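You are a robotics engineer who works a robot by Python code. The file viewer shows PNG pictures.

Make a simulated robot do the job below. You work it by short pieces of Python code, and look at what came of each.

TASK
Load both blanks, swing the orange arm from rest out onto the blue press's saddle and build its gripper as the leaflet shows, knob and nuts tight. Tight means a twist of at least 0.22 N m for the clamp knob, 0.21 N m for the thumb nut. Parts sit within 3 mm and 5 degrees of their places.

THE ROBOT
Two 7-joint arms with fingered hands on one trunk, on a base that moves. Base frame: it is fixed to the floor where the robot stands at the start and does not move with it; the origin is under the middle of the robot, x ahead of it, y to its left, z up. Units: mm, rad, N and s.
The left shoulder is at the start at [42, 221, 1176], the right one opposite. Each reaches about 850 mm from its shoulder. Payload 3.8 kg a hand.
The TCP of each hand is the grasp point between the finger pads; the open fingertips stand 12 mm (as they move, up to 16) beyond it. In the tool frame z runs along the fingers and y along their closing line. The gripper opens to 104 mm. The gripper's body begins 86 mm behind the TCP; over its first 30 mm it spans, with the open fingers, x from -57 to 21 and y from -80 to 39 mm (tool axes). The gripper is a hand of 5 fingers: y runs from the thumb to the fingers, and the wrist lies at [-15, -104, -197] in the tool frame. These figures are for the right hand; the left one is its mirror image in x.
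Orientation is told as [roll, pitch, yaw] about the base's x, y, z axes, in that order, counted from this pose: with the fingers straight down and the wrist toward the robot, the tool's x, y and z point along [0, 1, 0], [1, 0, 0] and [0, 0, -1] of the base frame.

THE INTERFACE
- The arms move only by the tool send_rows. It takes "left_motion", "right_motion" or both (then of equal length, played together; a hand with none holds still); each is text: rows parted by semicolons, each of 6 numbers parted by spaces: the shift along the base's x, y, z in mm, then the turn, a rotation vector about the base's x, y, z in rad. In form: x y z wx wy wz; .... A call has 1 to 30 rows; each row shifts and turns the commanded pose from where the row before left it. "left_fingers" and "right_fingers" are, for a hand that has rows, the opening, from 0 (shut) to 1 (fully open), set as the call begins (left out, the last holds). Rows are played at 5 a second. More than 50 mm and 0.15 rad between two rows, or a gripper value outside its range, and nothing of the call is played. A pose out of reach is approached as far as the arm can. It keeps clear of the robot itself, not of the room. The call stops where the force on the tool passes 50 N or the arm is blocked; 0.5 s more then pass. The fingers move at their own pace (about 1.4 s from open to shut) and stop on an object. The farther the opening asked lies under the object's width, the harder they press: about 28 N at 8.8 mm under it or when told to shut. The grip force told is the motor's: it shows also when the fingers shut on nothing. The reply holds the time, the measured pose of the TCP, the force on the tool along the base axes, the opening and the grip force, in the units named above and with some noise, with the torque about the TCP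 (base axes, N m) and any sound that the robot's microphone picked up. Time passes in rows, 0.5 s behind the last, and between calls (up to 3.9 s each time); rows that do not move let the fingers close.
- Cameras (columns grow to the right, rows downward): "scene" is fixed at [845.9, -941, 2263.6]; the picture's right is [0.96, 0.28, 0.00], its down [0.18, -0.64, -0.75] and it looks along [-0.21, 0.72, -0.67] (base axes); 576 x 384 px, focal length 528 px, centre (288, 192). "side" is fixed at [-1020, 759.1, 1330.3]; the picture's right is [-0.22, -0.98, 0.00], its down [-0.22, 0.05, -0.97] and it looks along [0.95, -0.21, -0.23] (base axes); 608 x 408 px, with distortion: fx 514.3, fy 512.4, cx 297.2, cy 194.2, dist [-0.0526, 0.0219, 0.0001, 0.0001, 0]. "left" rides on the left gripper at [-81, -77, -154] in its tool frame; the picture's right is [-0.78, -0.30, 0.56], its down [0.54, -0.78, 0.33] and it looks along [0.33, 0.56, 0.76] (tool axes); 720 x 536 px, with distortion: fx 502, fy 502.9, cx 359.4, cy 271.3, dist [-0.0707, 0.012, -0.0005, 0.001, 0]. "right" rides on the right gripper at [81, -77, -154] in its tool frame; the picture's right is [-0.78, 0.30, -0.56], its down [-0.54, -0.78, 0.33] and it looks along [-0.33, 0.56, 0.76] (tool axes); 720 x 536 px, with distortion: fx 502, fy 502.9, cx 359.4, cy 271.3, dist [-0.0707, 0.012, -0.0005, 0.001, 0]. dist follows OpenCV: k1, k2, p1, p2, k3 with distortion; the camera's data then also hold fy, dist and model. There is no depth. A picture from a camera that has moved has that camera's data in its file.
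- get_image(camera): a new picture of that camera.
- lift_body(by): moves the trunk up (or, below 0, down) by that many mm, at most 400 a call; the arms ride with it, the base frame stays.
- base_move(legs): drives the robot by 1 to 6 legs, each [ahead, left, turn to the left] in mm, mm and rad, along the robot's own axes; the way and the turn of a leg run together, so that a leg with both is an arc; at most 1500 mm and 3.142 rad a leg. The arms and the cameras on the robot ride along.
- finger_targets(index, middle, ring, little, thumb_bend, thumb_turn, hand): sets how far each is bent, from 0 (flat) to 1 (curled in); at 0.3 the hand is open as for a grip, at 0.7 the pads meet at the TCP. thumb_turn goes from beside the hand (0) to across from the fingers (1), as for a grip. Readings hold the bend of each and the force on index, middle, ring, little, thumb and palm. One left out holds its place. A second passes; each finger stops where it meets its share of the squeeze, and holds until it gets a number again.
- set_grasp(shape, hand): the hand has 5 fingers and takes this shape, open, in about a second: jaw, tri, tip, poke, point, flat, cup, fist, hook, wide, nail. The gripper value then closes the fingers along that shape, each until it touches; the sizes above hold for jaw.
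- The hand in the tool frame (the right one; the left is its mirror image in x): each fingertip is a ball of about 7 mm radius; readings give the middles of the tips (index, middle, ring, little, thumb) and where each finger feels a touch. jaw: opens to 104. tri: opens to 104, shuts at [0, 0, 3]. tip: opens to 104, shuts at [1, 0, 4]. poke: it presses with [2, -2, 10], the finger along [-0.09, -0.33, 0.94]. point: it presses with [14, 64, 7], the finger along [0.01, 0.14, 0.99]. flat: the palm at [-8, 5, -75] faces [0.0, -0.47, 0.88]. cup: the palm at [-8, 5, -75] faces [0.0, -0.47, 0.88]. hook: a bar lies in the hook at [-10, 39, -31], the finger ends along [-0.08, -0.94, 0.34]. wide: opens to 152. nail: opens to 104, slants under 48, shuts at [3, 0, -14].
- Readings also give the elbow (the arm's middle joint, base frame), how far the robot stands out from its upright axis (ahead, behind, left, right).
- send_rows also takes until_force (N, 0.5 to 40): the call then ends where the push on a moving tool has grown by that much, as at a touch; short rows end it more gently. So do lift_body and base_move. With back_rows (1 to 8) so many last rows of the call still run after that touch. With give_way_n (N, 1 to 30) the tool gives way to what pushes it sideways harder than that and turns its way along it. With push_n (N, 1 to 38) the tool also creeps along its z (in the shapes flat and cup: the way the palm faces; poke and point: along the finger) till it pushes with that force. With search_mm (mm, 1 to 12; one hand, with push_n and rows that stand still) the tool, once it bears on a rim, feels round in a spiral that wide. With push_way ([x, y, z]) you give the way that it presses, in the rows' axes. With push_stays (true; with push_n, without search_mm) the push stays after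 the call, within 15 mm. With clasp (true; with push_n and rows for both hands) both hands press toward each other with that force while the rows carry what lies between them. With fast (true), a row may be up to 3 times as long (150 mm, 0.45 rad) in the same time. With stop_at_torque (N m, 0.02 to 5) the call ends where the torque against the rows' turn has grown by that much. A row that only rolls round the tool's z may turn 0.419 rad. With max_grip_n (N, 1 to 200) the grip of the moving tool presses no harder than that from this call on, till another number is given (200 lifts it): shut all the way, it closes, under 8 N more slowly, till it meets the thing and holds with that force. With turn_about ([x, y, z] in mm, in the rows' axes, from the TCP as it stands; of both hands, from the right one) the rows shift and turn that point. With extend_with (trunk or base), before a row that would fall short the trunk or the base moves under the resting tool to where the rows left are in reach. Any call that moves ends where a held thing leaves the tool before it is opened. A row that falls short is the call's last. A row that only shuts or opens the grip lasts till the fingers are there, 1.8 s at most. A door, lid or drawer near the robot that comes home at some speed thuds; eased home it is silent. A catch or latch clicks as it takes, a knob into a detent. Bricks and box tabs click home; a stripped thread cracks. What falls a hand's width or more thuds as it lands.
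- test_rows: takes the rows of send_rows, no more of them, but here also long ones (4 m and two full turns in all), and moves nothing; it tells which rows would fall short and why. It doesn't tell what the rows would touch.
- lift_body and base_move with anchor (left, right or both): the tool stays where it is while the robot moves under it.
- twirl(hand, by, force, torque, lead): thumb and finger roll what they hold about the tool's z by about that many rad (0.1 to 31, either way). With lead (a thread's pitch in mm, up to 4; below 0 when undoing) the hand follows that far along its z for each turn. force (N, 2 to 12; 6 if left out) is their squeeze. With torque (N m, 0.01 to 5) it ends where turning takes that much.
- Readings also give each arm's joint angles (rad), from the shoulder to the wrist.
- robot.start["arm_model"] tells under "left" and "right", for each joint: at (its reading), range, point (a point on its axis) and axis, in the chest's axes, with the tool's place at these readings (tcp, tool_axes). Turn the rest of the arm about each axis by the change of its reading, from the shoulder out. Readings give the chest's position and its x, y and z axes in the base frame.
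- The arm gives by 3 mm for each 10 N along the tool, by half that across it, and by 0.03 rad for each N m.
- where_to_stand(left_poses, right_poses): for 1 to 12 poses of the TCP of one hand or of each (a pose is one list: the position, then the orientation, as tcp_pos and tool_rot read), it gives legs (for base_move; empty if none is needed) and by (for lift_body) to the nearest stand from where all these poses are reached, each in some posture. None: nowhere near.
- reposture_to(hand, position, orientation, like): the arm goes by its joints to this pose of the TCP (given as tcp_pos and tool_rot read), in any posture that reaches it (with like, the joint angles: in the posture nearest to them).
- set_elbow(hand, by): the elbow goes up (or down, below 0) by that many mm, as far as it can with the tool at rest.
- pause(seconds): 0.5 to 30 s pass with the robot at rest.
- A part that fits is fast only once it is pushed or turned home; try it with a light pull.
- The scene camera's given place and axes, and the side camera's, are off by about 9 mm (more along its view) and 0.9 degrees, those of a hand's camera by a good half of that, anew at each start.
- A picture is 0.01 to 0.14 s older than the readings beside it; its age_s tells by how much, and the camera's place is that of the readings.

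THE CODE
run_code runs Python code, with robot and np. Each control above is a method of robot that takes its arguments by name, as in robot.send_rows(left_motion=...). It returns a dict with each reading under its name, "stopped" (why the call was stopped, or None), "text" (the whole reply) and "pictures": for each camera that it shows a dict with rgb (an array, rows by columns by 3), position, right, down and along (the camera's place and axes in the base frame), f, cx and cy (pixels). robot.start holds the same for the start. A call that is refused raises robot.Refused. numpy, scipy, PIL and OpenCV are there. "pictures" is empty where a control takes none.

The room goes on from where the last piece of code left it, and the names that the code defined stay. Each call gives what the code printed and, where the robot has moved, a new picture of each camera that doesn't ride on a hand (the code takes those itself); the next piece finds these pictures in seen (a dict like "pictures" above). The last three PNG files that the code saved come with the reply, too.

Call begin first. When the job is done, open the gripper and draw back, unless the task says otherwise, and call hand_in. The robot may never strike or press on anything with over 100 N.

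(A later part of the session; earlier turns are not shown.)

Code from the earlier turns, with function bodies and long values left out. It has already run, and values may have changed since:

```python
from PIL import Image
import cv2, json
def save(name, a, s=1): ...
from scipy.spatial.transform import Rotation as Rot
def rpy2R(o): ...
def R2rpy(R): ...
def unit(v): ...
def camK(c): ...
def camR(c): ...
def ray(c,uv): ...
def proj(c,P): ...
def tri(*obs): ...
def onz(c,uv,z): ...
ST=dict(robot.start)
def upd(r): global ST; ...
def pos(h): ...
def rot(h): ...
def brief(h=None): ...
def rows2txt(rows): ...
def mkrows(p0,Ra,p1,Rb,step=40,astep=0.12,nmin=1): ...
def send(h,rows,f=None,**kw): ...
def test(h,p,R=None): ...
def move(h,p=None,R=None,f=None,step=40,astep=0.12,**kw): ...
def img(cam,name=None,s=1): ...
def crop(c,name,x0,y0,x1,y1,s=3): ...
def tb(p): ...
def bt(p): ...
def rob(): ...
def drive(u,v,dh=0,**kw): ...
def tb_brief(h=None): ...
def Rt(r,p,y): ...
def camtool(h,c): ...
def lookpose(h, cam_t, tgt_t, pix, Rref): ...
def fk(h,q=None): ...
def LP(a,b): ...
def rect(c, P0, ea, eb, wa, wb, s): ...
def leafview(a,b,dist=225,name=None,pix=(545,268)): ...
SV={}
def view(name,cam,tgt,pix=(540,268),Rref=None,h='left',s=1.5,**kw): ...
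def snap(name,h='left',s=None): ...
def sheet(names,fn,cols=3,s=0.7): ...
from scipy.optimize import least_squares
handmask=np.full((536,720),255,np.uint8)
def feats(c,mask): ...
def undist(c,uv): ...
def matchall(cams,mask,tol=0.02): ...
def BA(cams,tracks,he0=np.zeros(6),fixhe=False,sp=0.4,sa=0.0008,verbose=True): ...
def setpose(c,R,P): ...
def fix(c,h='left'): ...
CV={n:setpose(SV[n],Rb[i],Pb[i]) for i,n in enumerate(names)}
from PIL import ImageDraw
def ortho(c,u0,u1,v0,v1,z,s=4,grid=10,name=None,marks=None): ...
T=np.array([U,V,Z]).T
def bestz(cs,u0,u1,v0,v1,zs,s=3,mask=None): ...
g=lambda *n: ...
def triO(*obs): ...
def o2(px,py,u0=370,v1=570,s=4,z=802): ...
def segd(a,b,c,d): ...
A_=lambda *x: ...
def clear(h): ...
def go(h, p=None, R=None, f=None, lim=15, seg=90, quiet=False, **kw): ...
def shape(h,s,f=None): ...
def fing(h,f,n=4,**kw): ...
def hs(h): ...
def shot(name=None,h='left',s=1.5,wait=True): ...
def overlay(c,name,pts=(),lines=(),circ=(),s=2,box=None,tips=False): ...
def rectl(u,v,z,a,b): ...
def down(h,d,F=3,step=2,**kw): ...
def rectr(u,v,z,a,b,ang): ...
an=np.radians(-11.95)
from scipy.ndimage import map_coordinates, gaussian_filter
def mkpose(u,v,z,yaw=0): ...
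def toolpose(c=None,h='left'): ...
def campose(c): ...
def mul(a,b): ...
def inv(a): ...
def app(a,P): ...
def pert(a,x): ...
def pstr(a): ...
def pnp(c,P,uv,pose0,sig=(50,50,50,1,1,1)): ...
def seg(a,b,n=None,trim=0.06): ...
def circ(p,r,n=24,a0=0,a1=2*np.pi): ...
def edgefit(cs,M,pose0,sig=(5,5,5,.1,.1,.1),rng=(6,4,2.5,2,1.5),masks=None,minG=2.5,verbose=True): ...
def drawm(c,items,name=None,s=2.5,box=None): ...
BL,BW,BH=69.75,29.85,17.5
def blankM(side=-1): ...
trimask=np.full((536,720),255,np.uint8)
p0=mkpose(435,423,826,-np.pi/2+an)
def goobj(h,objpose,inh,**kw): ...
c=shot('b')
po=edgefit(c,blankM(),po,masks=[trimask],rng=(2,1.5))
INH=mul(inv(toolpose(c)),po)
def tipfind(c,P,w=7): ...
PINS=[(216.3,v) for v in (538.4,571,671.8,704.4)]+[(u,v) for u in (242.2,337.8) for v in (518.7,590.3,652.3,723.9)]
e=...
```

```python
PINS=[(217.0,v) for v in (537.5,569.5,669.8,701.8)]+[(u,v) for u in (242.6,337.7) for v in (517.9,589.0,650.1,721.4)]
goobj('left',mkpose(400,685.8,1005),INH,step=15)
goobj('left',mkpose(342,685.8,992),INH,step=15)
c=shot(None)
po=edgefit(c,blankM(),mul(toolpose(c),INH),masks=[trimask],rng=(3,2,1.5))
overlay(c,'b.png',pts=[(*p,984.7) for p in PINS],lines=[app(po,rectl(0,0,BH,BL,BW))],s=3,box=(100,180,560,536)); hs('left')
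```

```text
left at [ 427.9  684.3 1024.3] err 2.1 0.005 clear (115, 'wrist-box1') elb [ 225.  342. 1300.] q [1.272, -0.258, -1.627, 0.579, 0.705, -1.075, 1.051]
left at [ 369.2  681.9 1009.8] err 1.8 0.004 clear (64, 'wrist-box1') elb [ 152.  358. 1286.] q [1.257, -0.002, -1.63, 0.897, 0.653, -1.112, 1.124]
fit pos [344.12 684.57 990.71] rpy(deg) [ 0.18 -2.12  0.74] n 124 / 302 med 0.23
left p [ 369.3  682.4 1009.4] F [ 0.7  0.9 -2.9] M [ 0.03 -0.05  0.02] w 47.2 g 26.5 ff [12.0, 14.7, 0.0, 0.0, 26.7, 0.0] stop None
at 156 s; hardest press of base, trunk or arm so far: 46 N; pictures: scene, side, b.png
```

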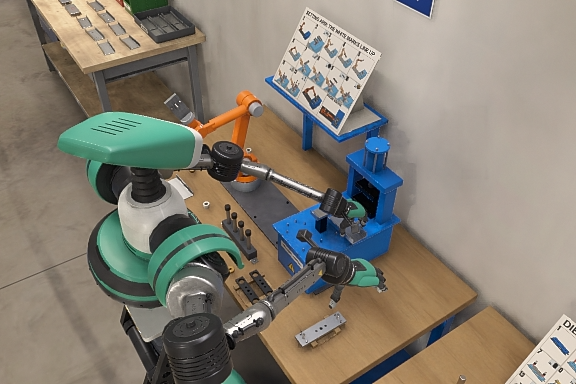

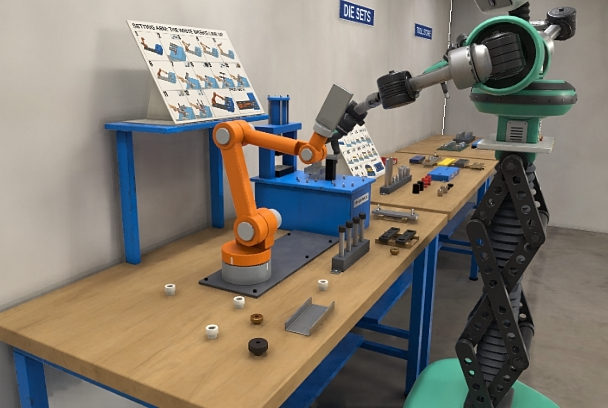

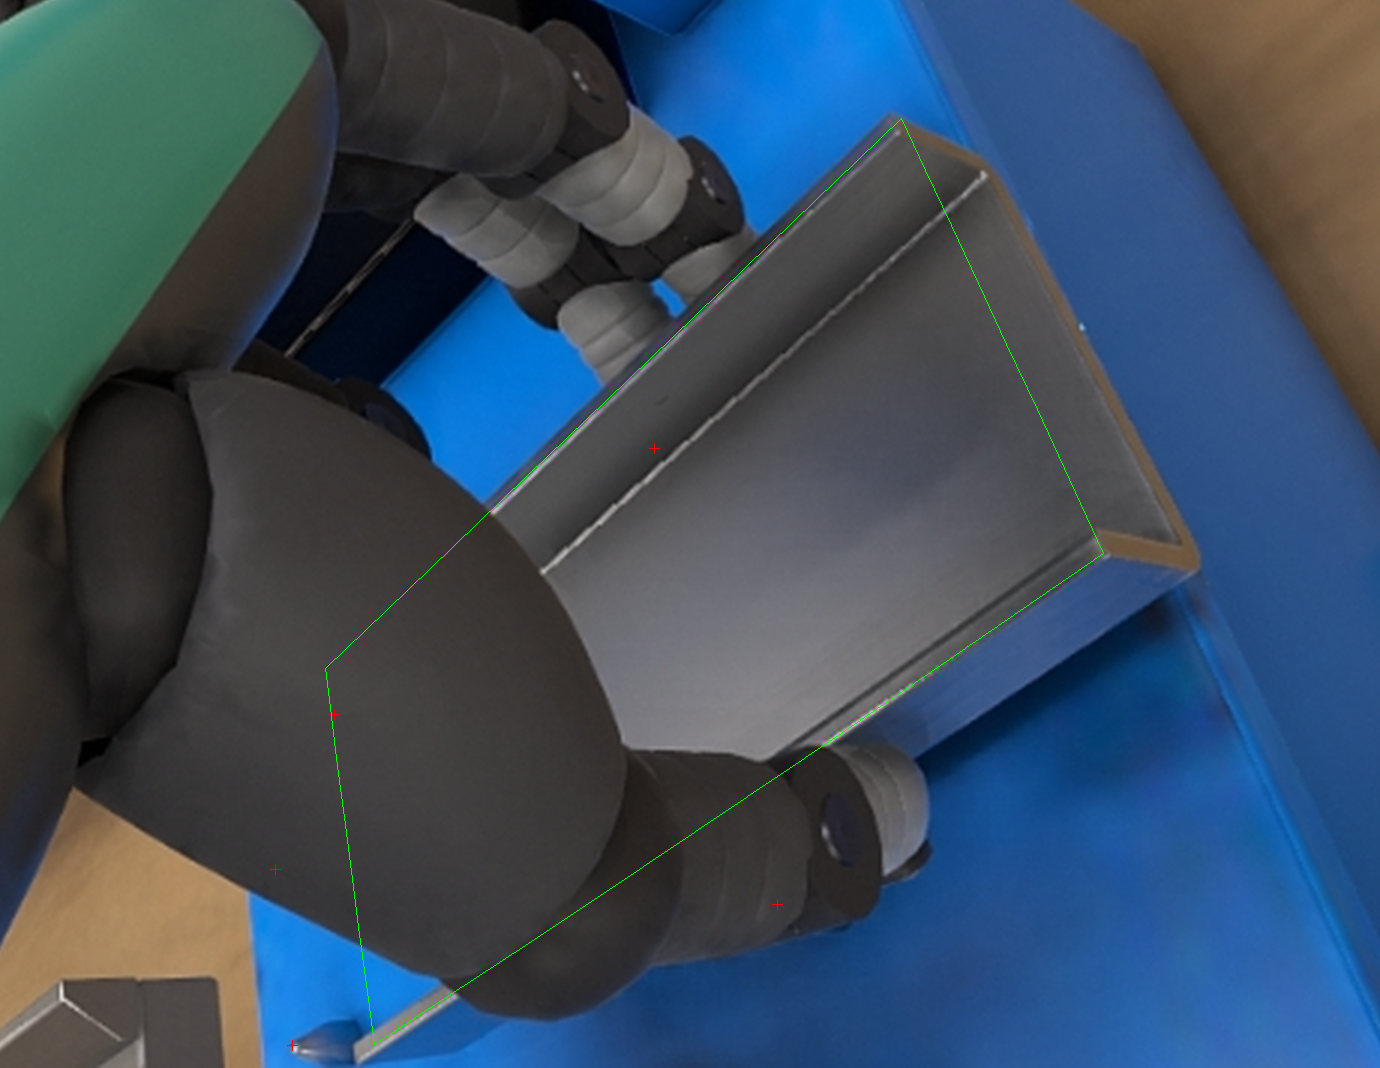

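```python
def nudge(h,d=(0,0,0),w=(0,0,0),n=2,about=None,f=None,**kw):
    # d,w in table frame; about: point in table frame
    if about is not None: kw['turn_about']=[float(x) for x in bt(about)-pos(h)]
    return send(h,[np.r_[bt(d),bt(w)]/n]*n,f,**kw)
nudge('left',(-3,1.0,0),(0,0,-0.008))
r=down('left',22,4,1.5)
c=shot(None); hs('left')
po,e=pnp(c,[(BL,BW,BH)],[proj(c,bt(app(mul(toolpose(c),INH),[(BL,BW,BH)])))[0]],mul(toolpose(c),INH))
po=edgefit(c,blankM(),mkpose(340,685.8,974),masks=[trimask],rng=(8,5,3,2,1.5))
overlay(c,'b.png',pts=[(*p,984.7) for p in PINS],lines=[app(po,rectl(0,0,BH,BL,BW))],s=3,box=(100,180,560,536));
```

```text
left p [366.  684.  990.4] F [-0.6 -0.  -1.9] M [-0.05 -0.03  0.  ] w 46.9 g 25.8 ff [11.2, 15.3, 0.0, 0.0, 26.9, 0.0] stop stopped in row 15 (left hand): the force on the tool changed by as much as was asked; the commanded pose now lies on the row's line, as far along as the tool got
left p [365.8 684.2 990.4] F [ 0.5 -0.2 -1.6] M [-0.06 -0.02  0.  ] w 46.9 g 25.8 ff [11.2, 15.2, 0.0, 0.1, 26.8, 0.0] stop None
fit pos [340.63 685.68 972.99] rpy(deg) [-0.07  0.73  0.67] n 112 / 302 med 0.17
at 161 s; hardest press of base, trunk or arm so far: 46 N; pictures: scene, side, b.png
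```

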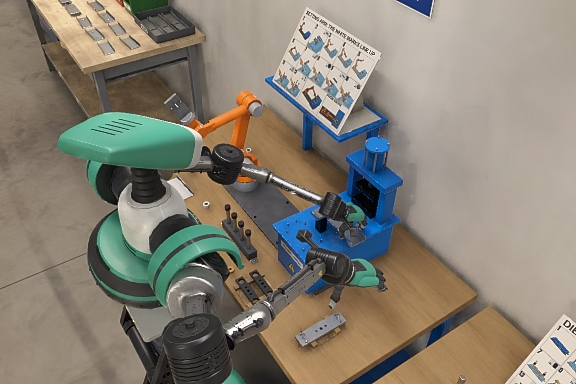

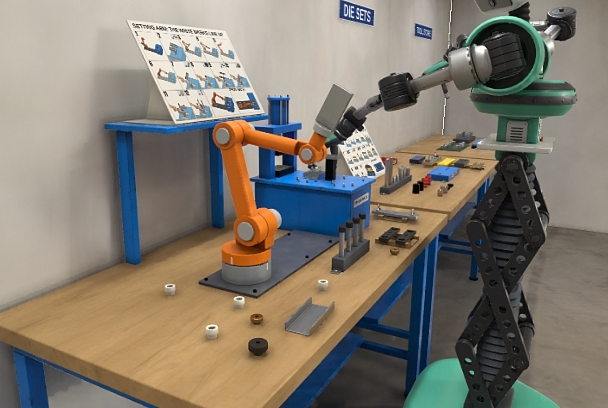

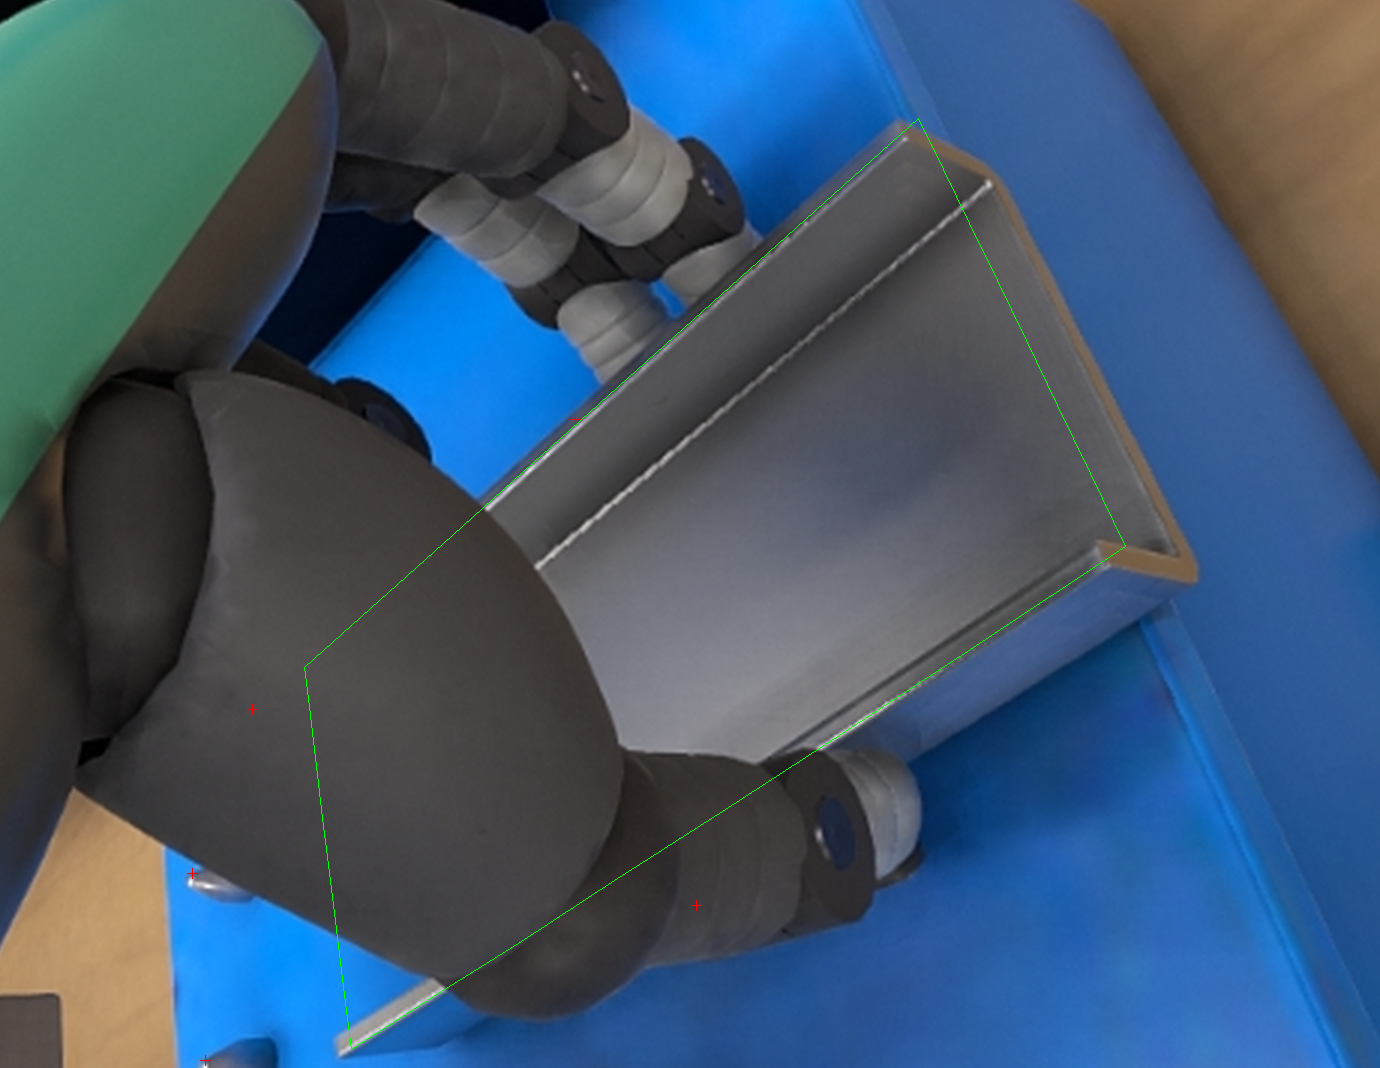

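```python
fing('left',0.74,5); hs('left')
nudge('left',(0,0,40),n=4)
go('left',[392,685.8,1040],Rt(0,0,0))
c=shot(None)
def fitflat(c,M,p0,mask=None,rng=(8,5,3,2,1.5),sz=0.3,**kw): return edgefit(c,M,p0,sig=(8,8,sz,1e-3,1e-3,.1),masks=None if mask is None else ([mask]*(len(c) if isinstance(c,list) else 1)),rng=rng,**kw)
ortho(c,250,430,630,740,990.8,8,name='a.png');
ortho(c,200,430,630,740,984.7,7,name='b.png',marks=PINS);
```

```text
left p [366.4 682.  990.1] F [-0.4 -1.1  0.1] M [0.01 0.03 0.01] w 77.5 g 0.0 ff [0.1, 0.0, 0.1, 0.1, 0.0, 0.1] stop None
left at [ 391.7  686.8 1039.7] err 1.1 0.002 clear (90, 'wrist-box1') elb [ 139.  361. 1296.] q [1.278, 0.037, -1.539, 0.937, 0.747, -1.054, 1.1]
at 166 s; hardest press of base, trunk or arm so far: 46 N; pictures: scene, side, a.png, b.png
```

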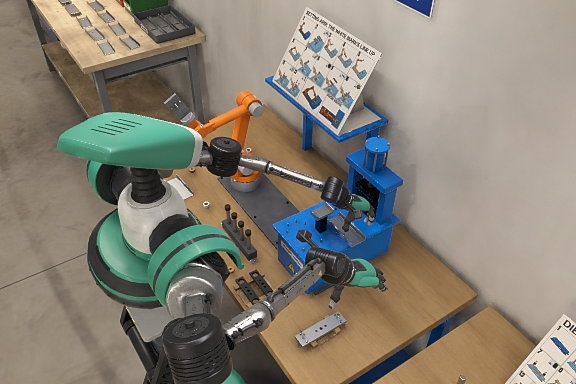

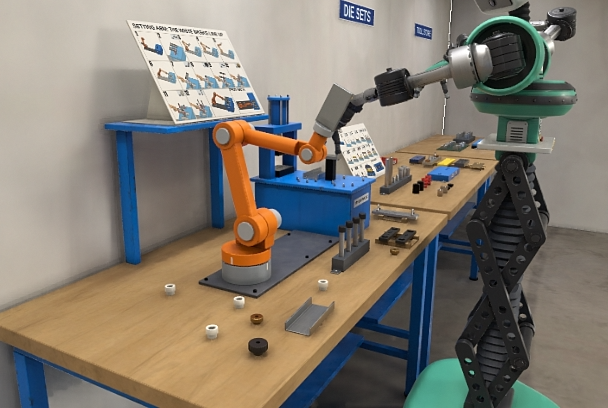

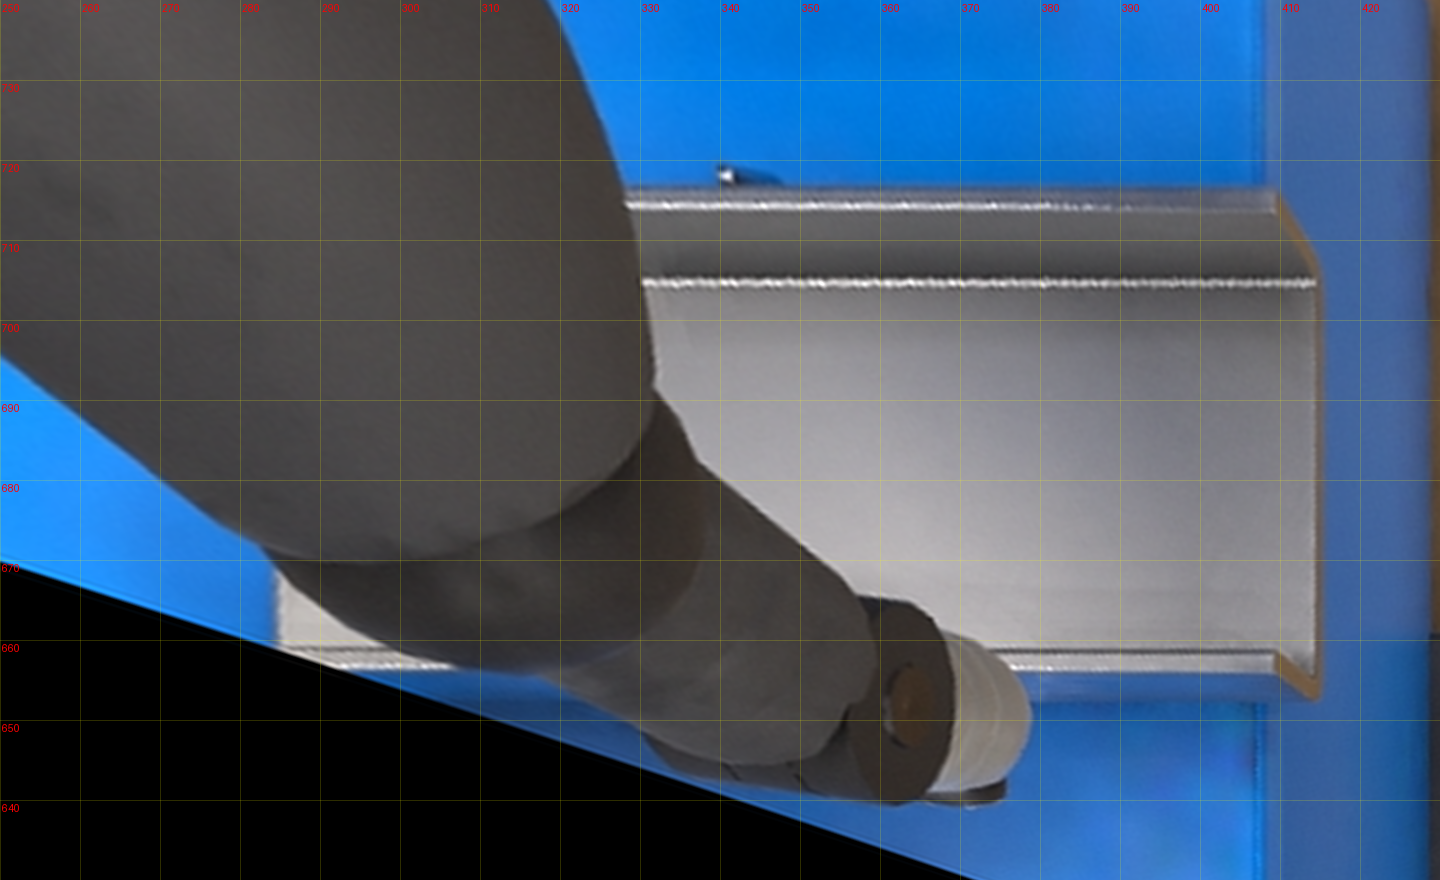

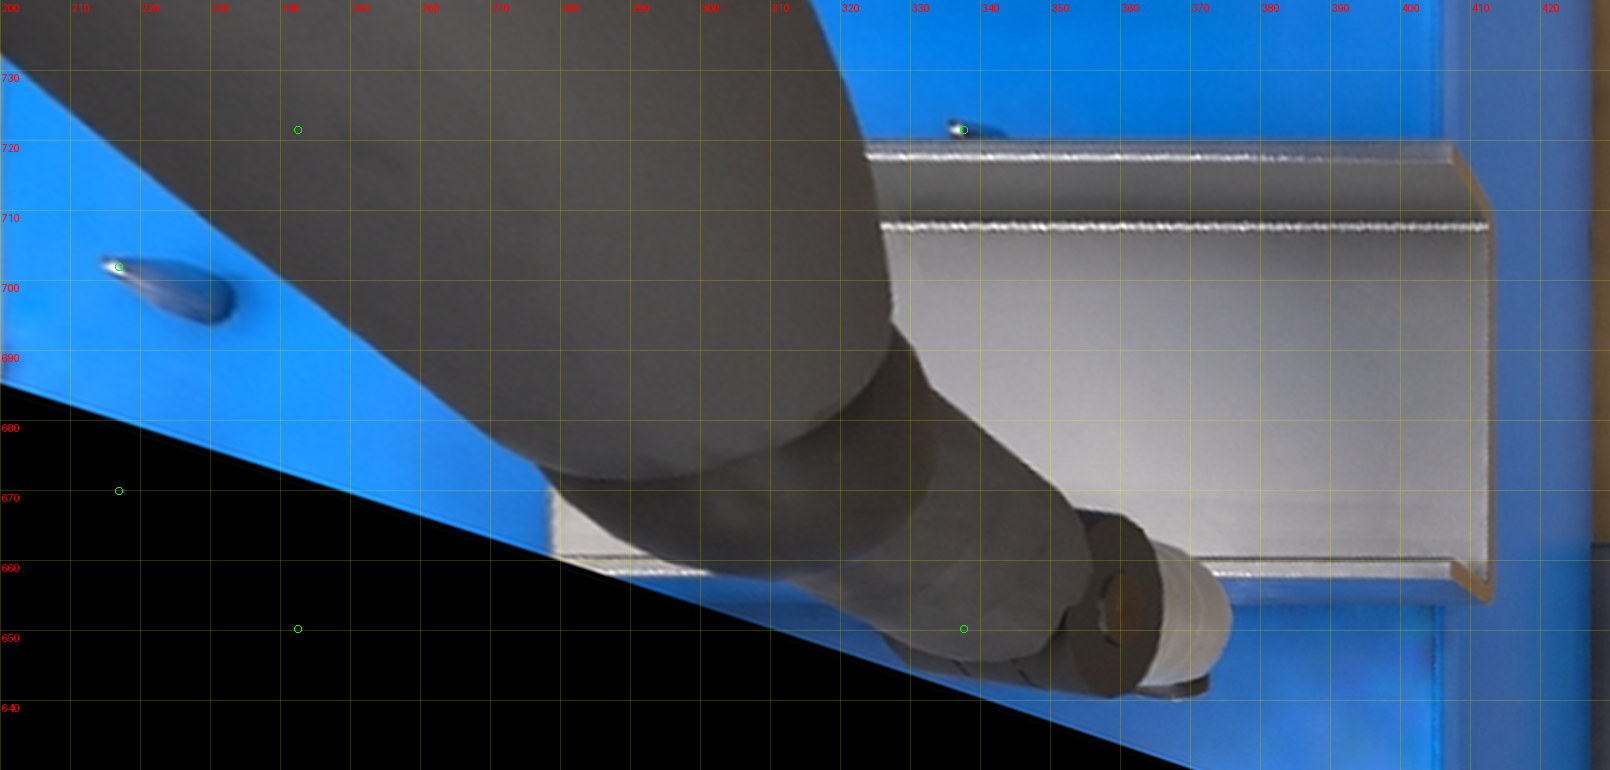

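```python
go('left',[393,685.5,1005],step=15,quiet=True); go('left',[393,685.5,998],step=15)
r=down('left',9.5,3,2.5)
fing('left',0.45,6,max_grip_n=8); hs('left'); print(ST['left_fingertips'])
r=send('left',[np.r_[bt([-3.1,0,0]),0,0,0]]*10,until_force=5); hs('left')
c=shot(None)
ortho(c,230,430,630,740,990.8,7,name='a.png');
```

```text
left at [393.6 687.5 997. ] err 2.3 0.002 clear (54, 'wrist-box1') elb [ 155.  354. 1275.] q [1.21, -0.017, -1.555, 0.82, 0.703, -0.97, 1.101]
left p [393.8 686.1 988.7] F [-0.4 -1.2 -0.7] M [-0.03  0.    0.01] w 77.5 g 0.0 ff [0.1, 0.0, 0.0, 0.0, 0.0, 0.1] stop None
left p [393.7 686.4 988.8] F [-0.2  1.1  0.3] M [-0.06  0.02  0.  ] w 55.7 g 8.1 ff [3.1, 4.4, 0.1, 0.0, 7.0, 0.0] stop None
[[-8.9, 36.0, 3.4], [8.2, 34.8, 4.4], [25.2, -6.2, -65.0], [36.8, -5.9, -70.1], [-0.3, -34.1, 2.1]]
left p [362.2 685.3 989.1] F [ 1.1 -0.4 -0.3] M [-0.04 -0.   -0.02] w 55.3 g 8.1 ff [3.1, 4.3, 0.1, 0.1, 7.3, 0.0] stop None
at 174 s; hardest press of base, trunk or arm so far: 46 N; pictures: scene, side, a.png
```

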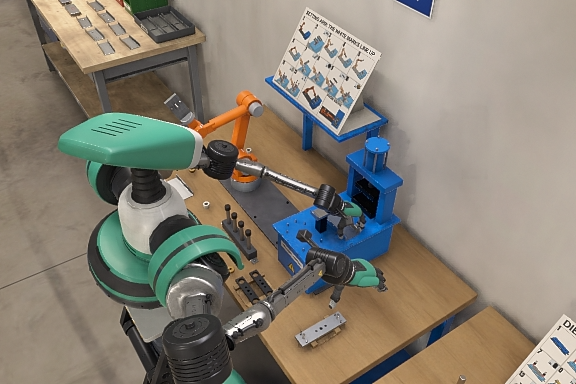

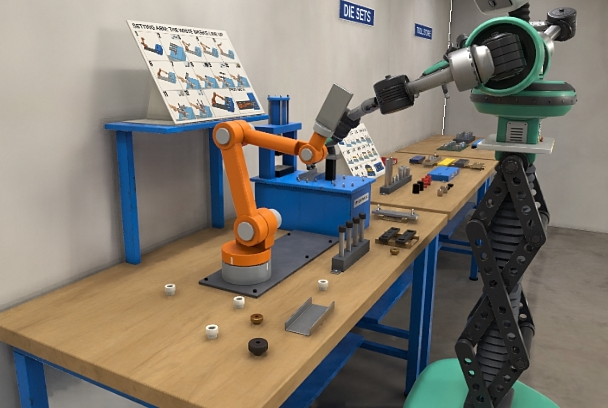

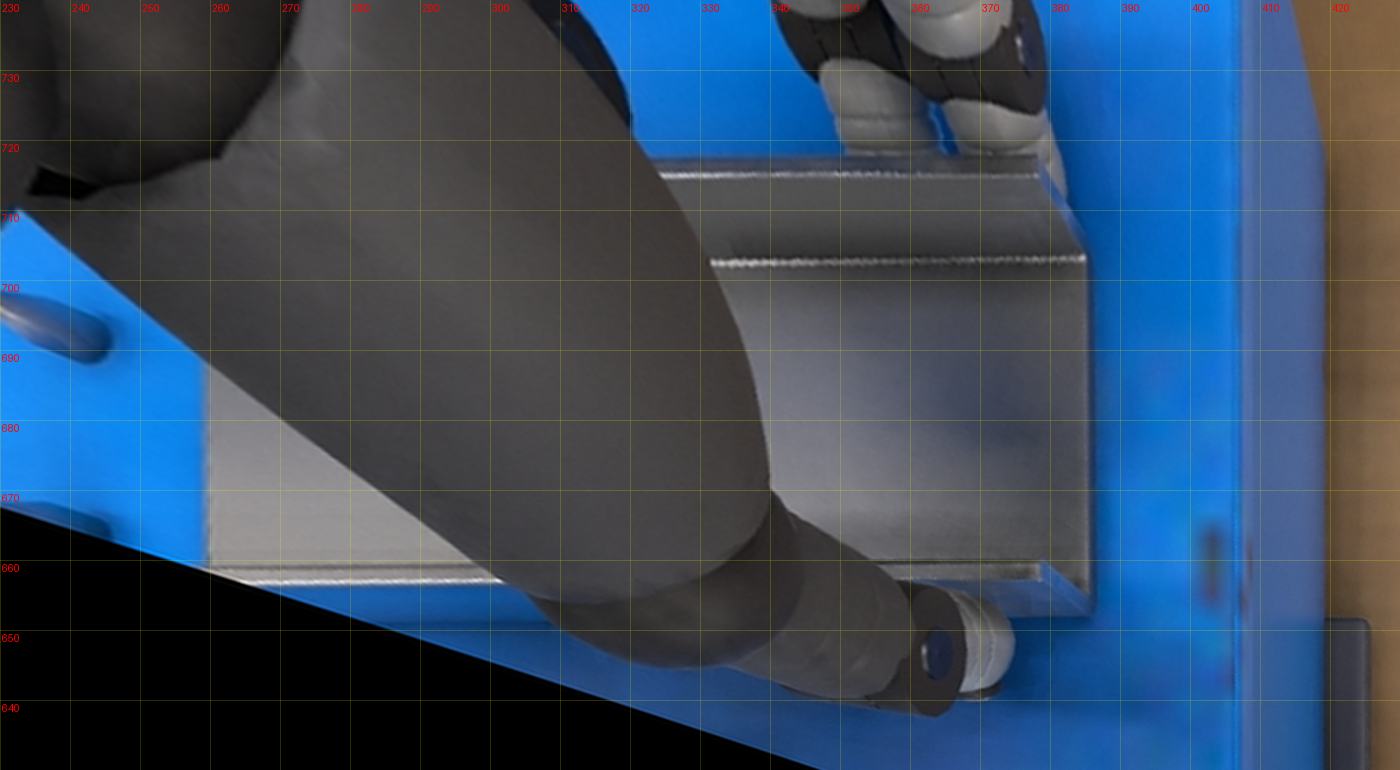

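```python
nudge('left',(0,-1.2,0))
fing('left',0.74,5)
nudge('left',(5,0,35),n=3)
shape('left','tip',0.74)
go('left',[372.5,685.8,1002],step=15,quiet=True); go('left',[372.5,685.8,998],step=15)
r=down('left',9,3,2.5)
fing('left',0.45,6,max_grip_n=7); hs('left'); print(ST['left_fingertips'])
r=send('left',[np.r_[bt([-16.5/8,0,0]),0,0,0]]*8,until_force=4); hs('left')
c=shot(None)
ortho(c,230,430,630,740,990.8,7,name='a.png');
```

```text
left at [372.  685.8 997.4] err 0.8 0.000 clear (43, 'wrist-box1') elb [ 130.  355. 1279.] q [1.22, 0.068, -1.573, 0.923, 0.712, -0.977, 1.119]
left p [372.4 686.1 988.3] F [ 0.4 -0.2  0.3] M [0.   0.03 0.04] w 76.1 g 0.1 ff [0.0, 0.1, 0.0, 0.0, 0.0, 0.0] stop None
left p [372.2 685.9 988.1] F [-0.2 -0.7 -0.4] M [-0.03  0.02  0.04] w 55.2 g 7.0 ff [6.2, 0.1, 0.0, 0.1, 6.6, 0.0] stop None
[[-0.1, 33.9, 3.8], [9.1, -3.3, -57.9], [25.8, -6.5, -63.9], [37.0, -6.5, -70.2], [0.2, -35.7, 3.3]]
left p [356.1 685.1 987.1] F [0.9 0.  0. ] M [0.02 0.01 0.  ] w 54.9 g 6.3 ff [6.7, 0.1, 0.0, 0.0, 6.8, 0.0] stop None
at 187 s; hardest press of base, trunk or arm so far: 46 N; pictures: scene, side, a.png
```

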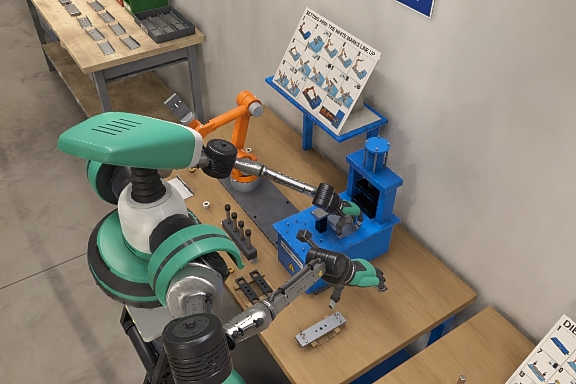

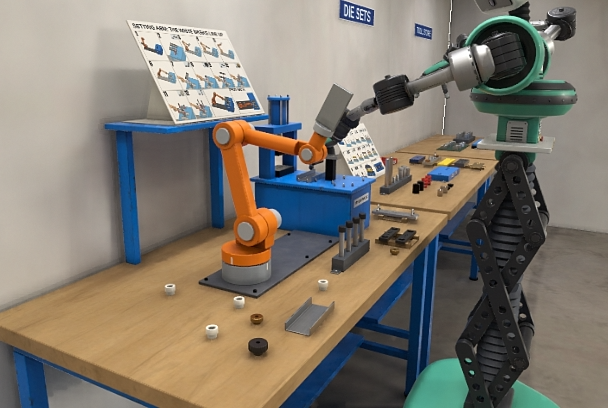

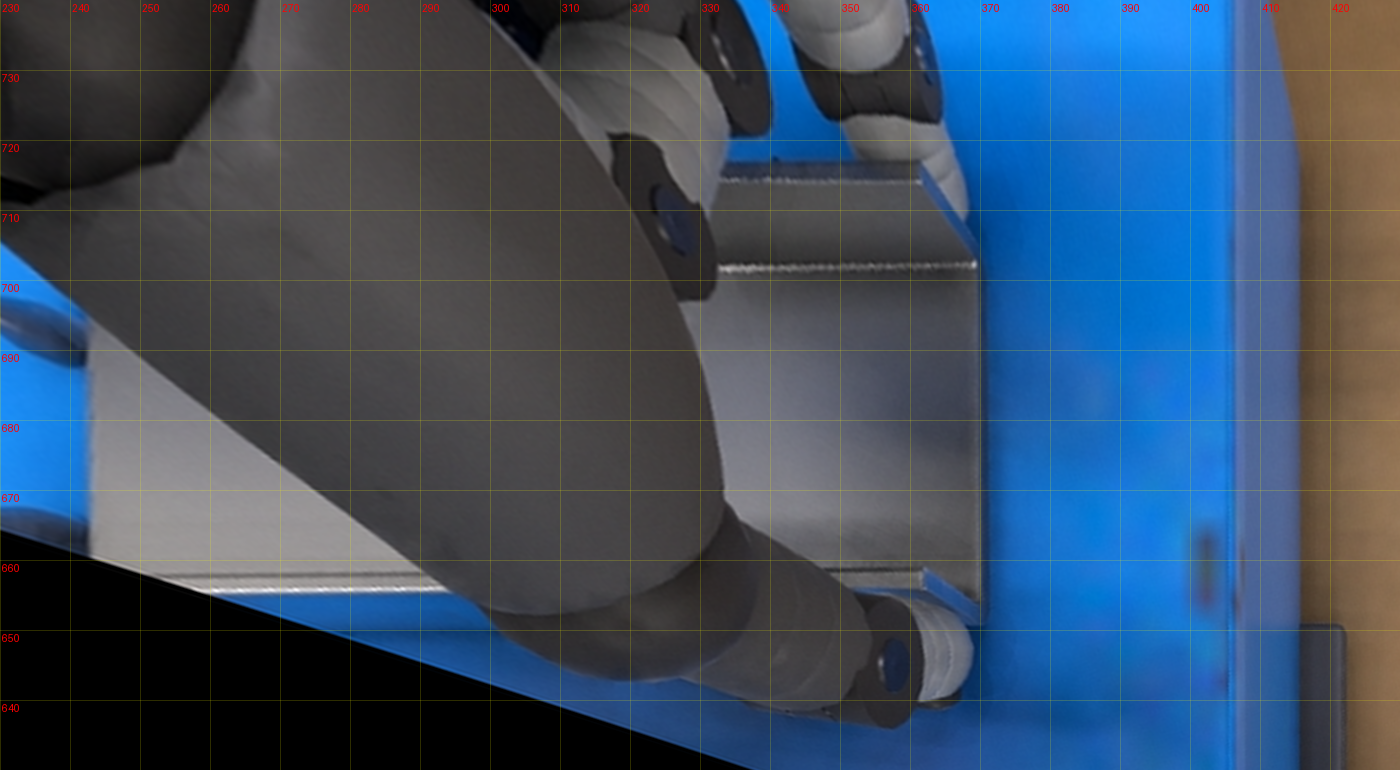

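```python
fing('left',0.74,5)
nudge('left',(20,0,30),n=3)
go('left',[385,680,1120],step=30)
go('left',[250,650,1140],Rt(0,0.15,0),step=30)
c=shot('a')
ortho(c,200,400,630,740,990.8,7,name='b.png',marks=PINS);
```

```text
left at [ 385.2  676.6 1120.5] err 3.4 0.000 clear (134, 'wrist-box2') elb [ 107.  365. 1329.] q [1.396, 0.14, -1.484, 1.15, 0.82, -1.222, 1.098]
left at [ 250.   652.9 1140. ] err 2.9 0.005 clear (137, 'wrist-box3') elb [   4.  346. 1335.] q [1.414, 0.511, -1.407, 1.41, 1.035, -1.319, 0.909]
at 195 s; hardest press of base, trunk or arm so far: 46 N; pictures: scene, side, a.png, b.png
```

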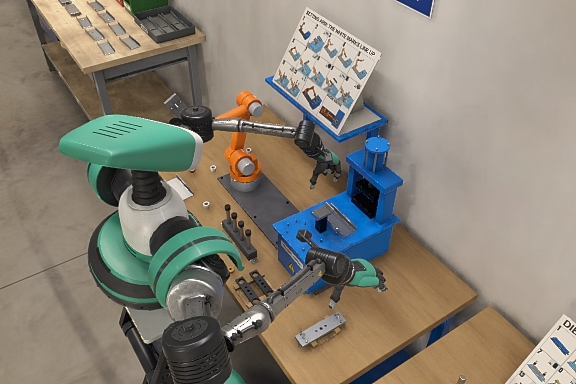

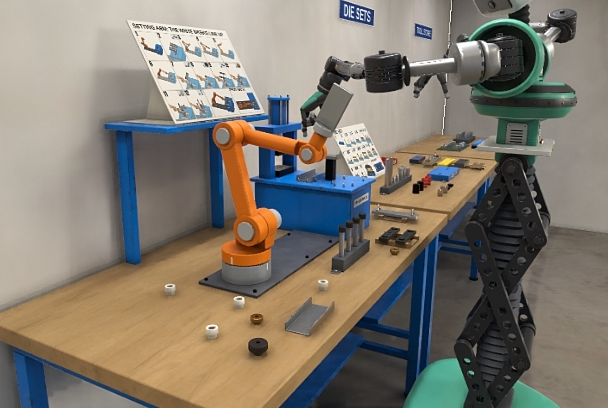

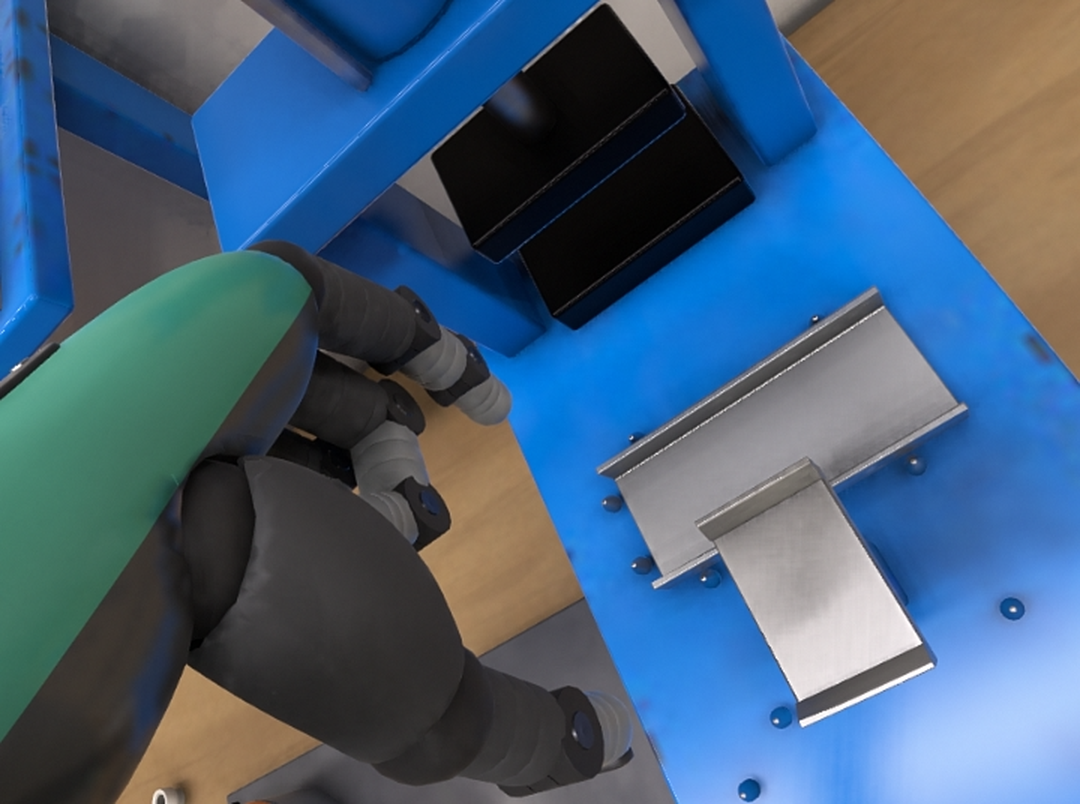

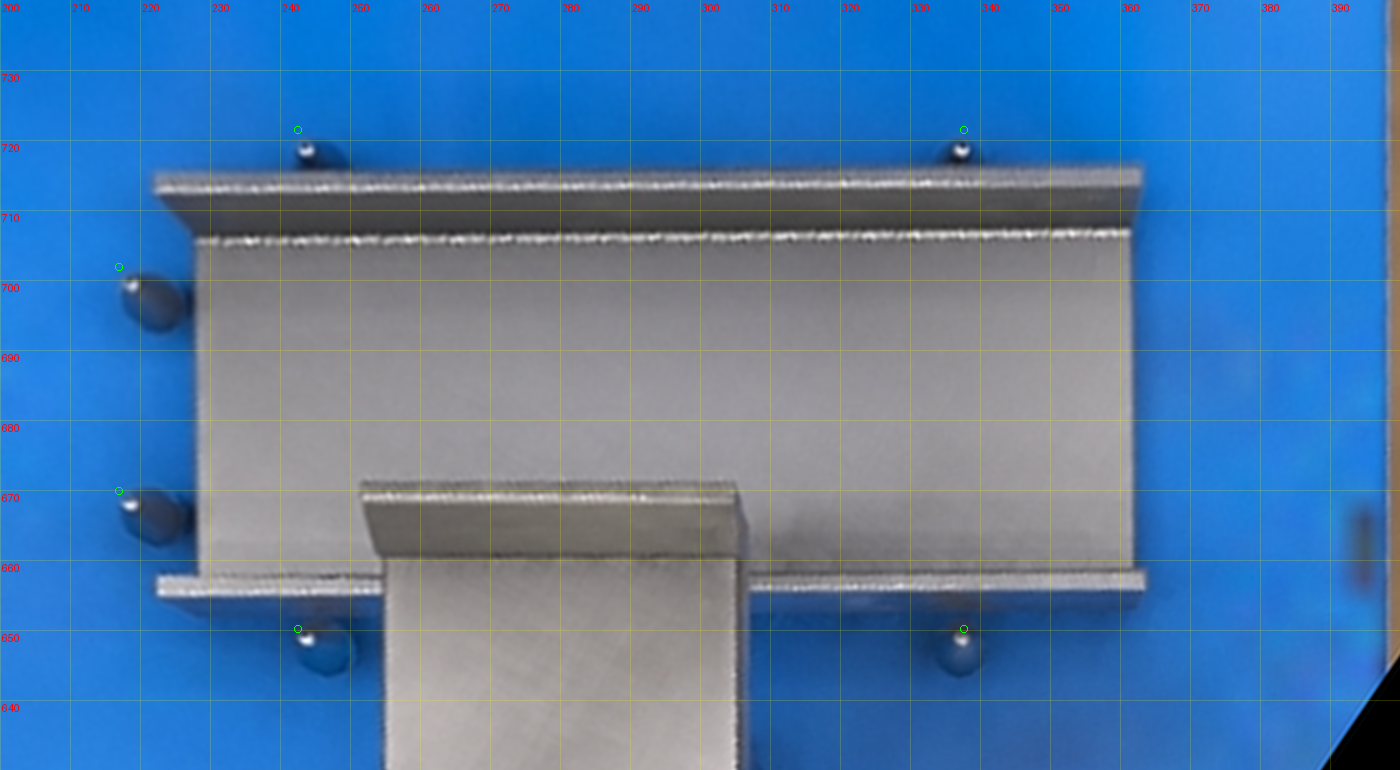

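```python
go('left',[250,500,1160],Rt(0,0,0),step=30)
drive(340,-10)
shape('left','tri',0.76)
go('left',[100,380,1100],Rt(0,0,0),step=30)
go('left',[-40,350,1040],Rt(0,0,0.4),step=30)
c=shot('w1')
go('left',[-120,330,990],Rt(0,0,0.4),step=30)
c=shot('w2')
```

```text
left at [ 249.5  500.6 1162. ] err 2.2 0.004 clear (80, 'elbow-orange4') elb [ -79.  292. 1342.] q [1.393, 0.845, -1.447, 2.197, 0.845, -1.48, 1.347]
drive (array([344.371, -11.729]), np.float64(0.010661331148775655)) None
left at [  97.9  380.5 1101.3] err 2.5 0.005 clear (191, 'elbow-orange4') elb [-161.   68. 1353.] q [1.208, 1.417, -1.477, 2.37, 0.752, -1.1, 1.141]
left at [ -41.9  350.8 1038. ] err 2.9 0.006 clear (163, 'wrist-orange4') elb [-173.   -3. 1375.] q [1.045, 1.67, -1.555, 2.267, 0.557, -0.93, 1.421]
left at [-119.2  328.4  988.6] err 2.3 0.011 clear (126, 'wrist-orange4') elb [-171.  -25. 1384.] q [0.99, 1.754, -1.66, 2.091, 0.492, -0.641, 1.405]
at 208 s; hardest press of base, trunk or arm so far: 46 N; pictures: scene, side, w1.png, w2.png
```

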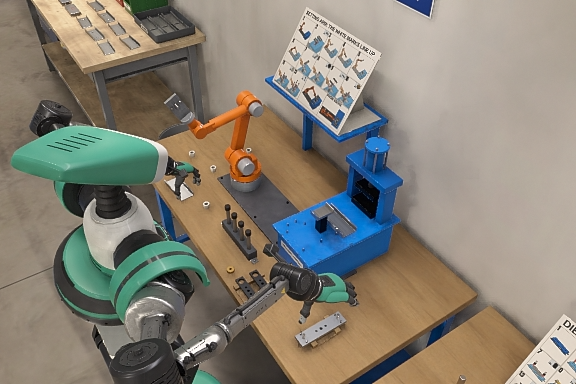

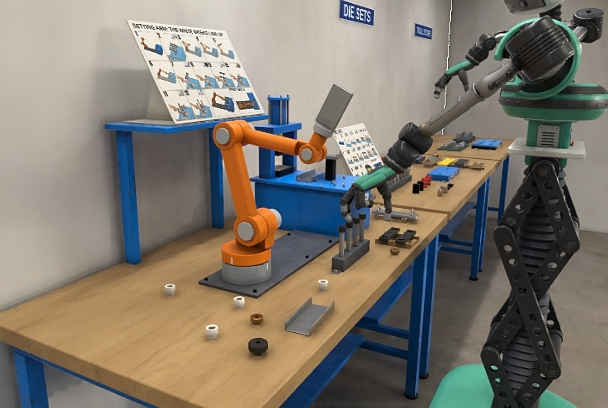

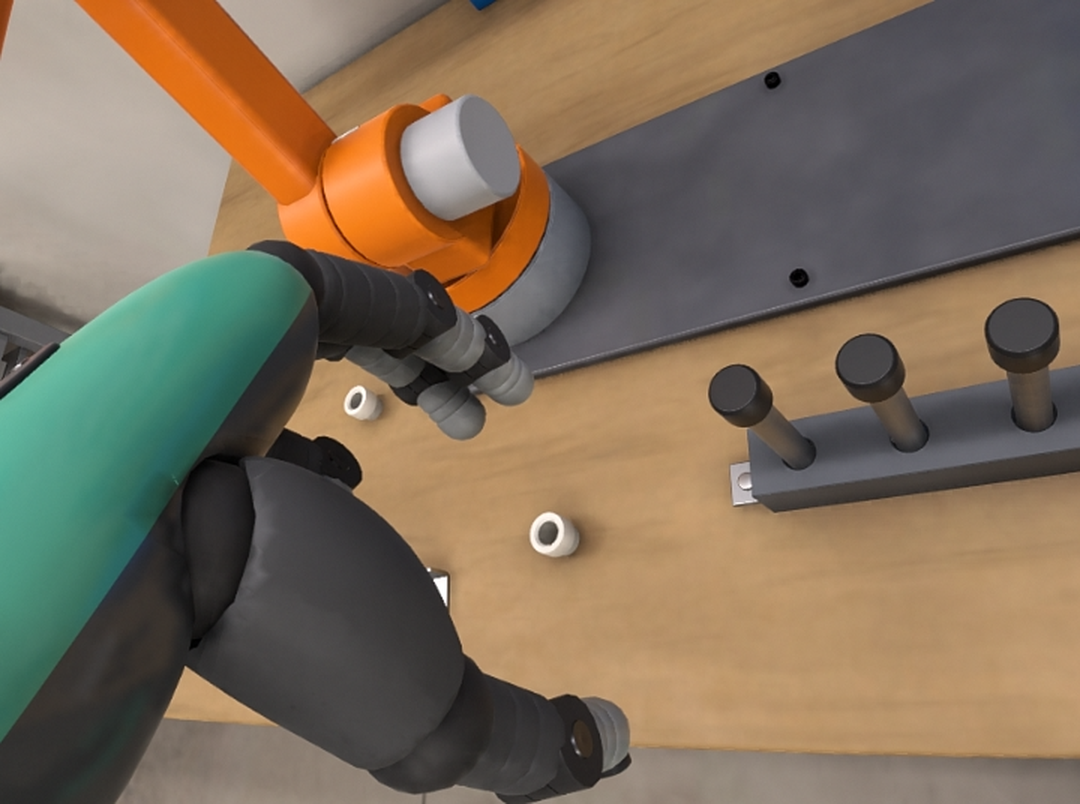

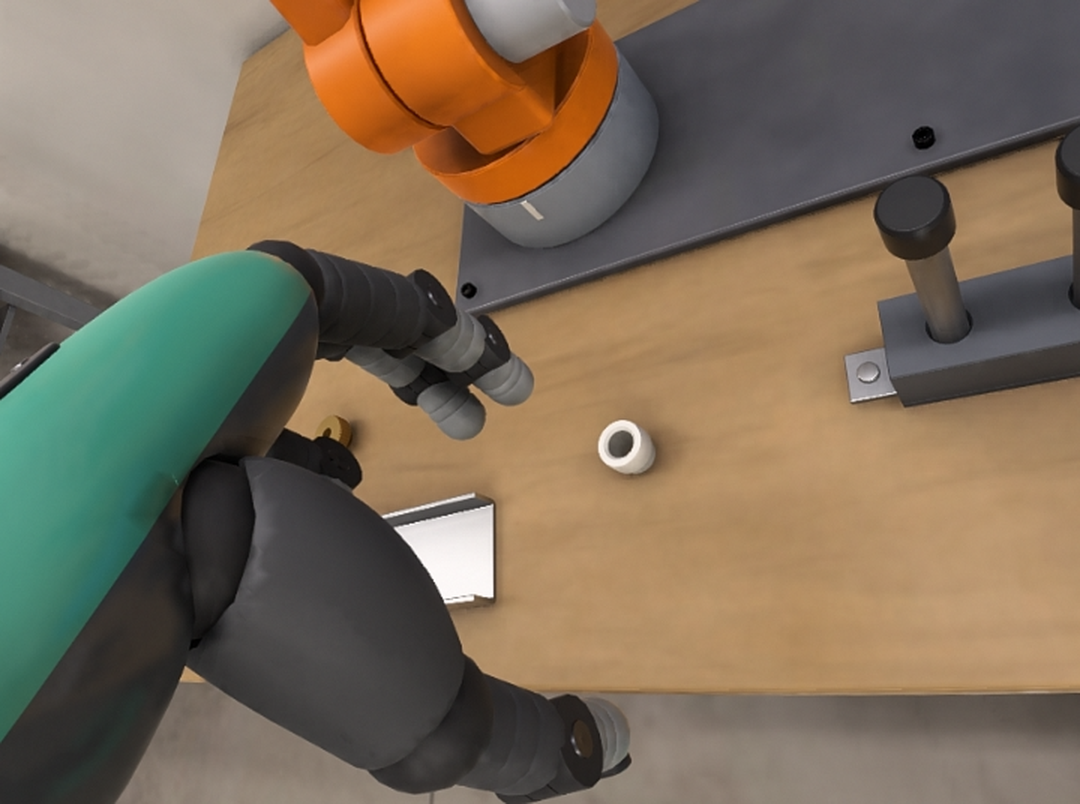

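```python
CV['v1']=fix(SV['v1'])
print(tb(onz(CV['w2'],(473/1.5,494/1.5),818)),tb(onz(CV['w2'],(473/1.5,599/1.5),818)))
go('left',[-100,320,930],Rt(0,0,0.2),step=30)
drive(250,-10)
print(clear('left'),tb(pos('left')))
go('left',[-270,330,920],Rt(0,0,0.2),step=30)
c=shot('w3')
ortho(c,-400,-100,300,520,818,5,name='b.png');
```

```text
[-274.176  402.176  818.   ] [-269.359  343.99   818.   ]
left at [-99.5 320.6 930.1] err 0.8 0.004 clear (154, 'wrist-orange3') elb [-171.    1. 1362.] q [0.923, 1.641, -1.758, 1.979, 0.218, -0.468, 1.501]
drive (array([250.062,  -8.194]), np.float64(-0.0003386688512243552)) None
(108, 'wrist-orange4') [-188.294  325.862  929.8  ]
left at [-274.2  330.7  922.1] err 4.7 0.002 clear (102, 'wrist-orange4') elb [-267.    6. 1364.] q [0.862, 1.644, -1.698, 1.73, 0.445, -0.229, 1.272]
at 213 s; hardest press of base, trunk or arm so far: 46 N; pictures: scene, side, w3.png, b.png
```

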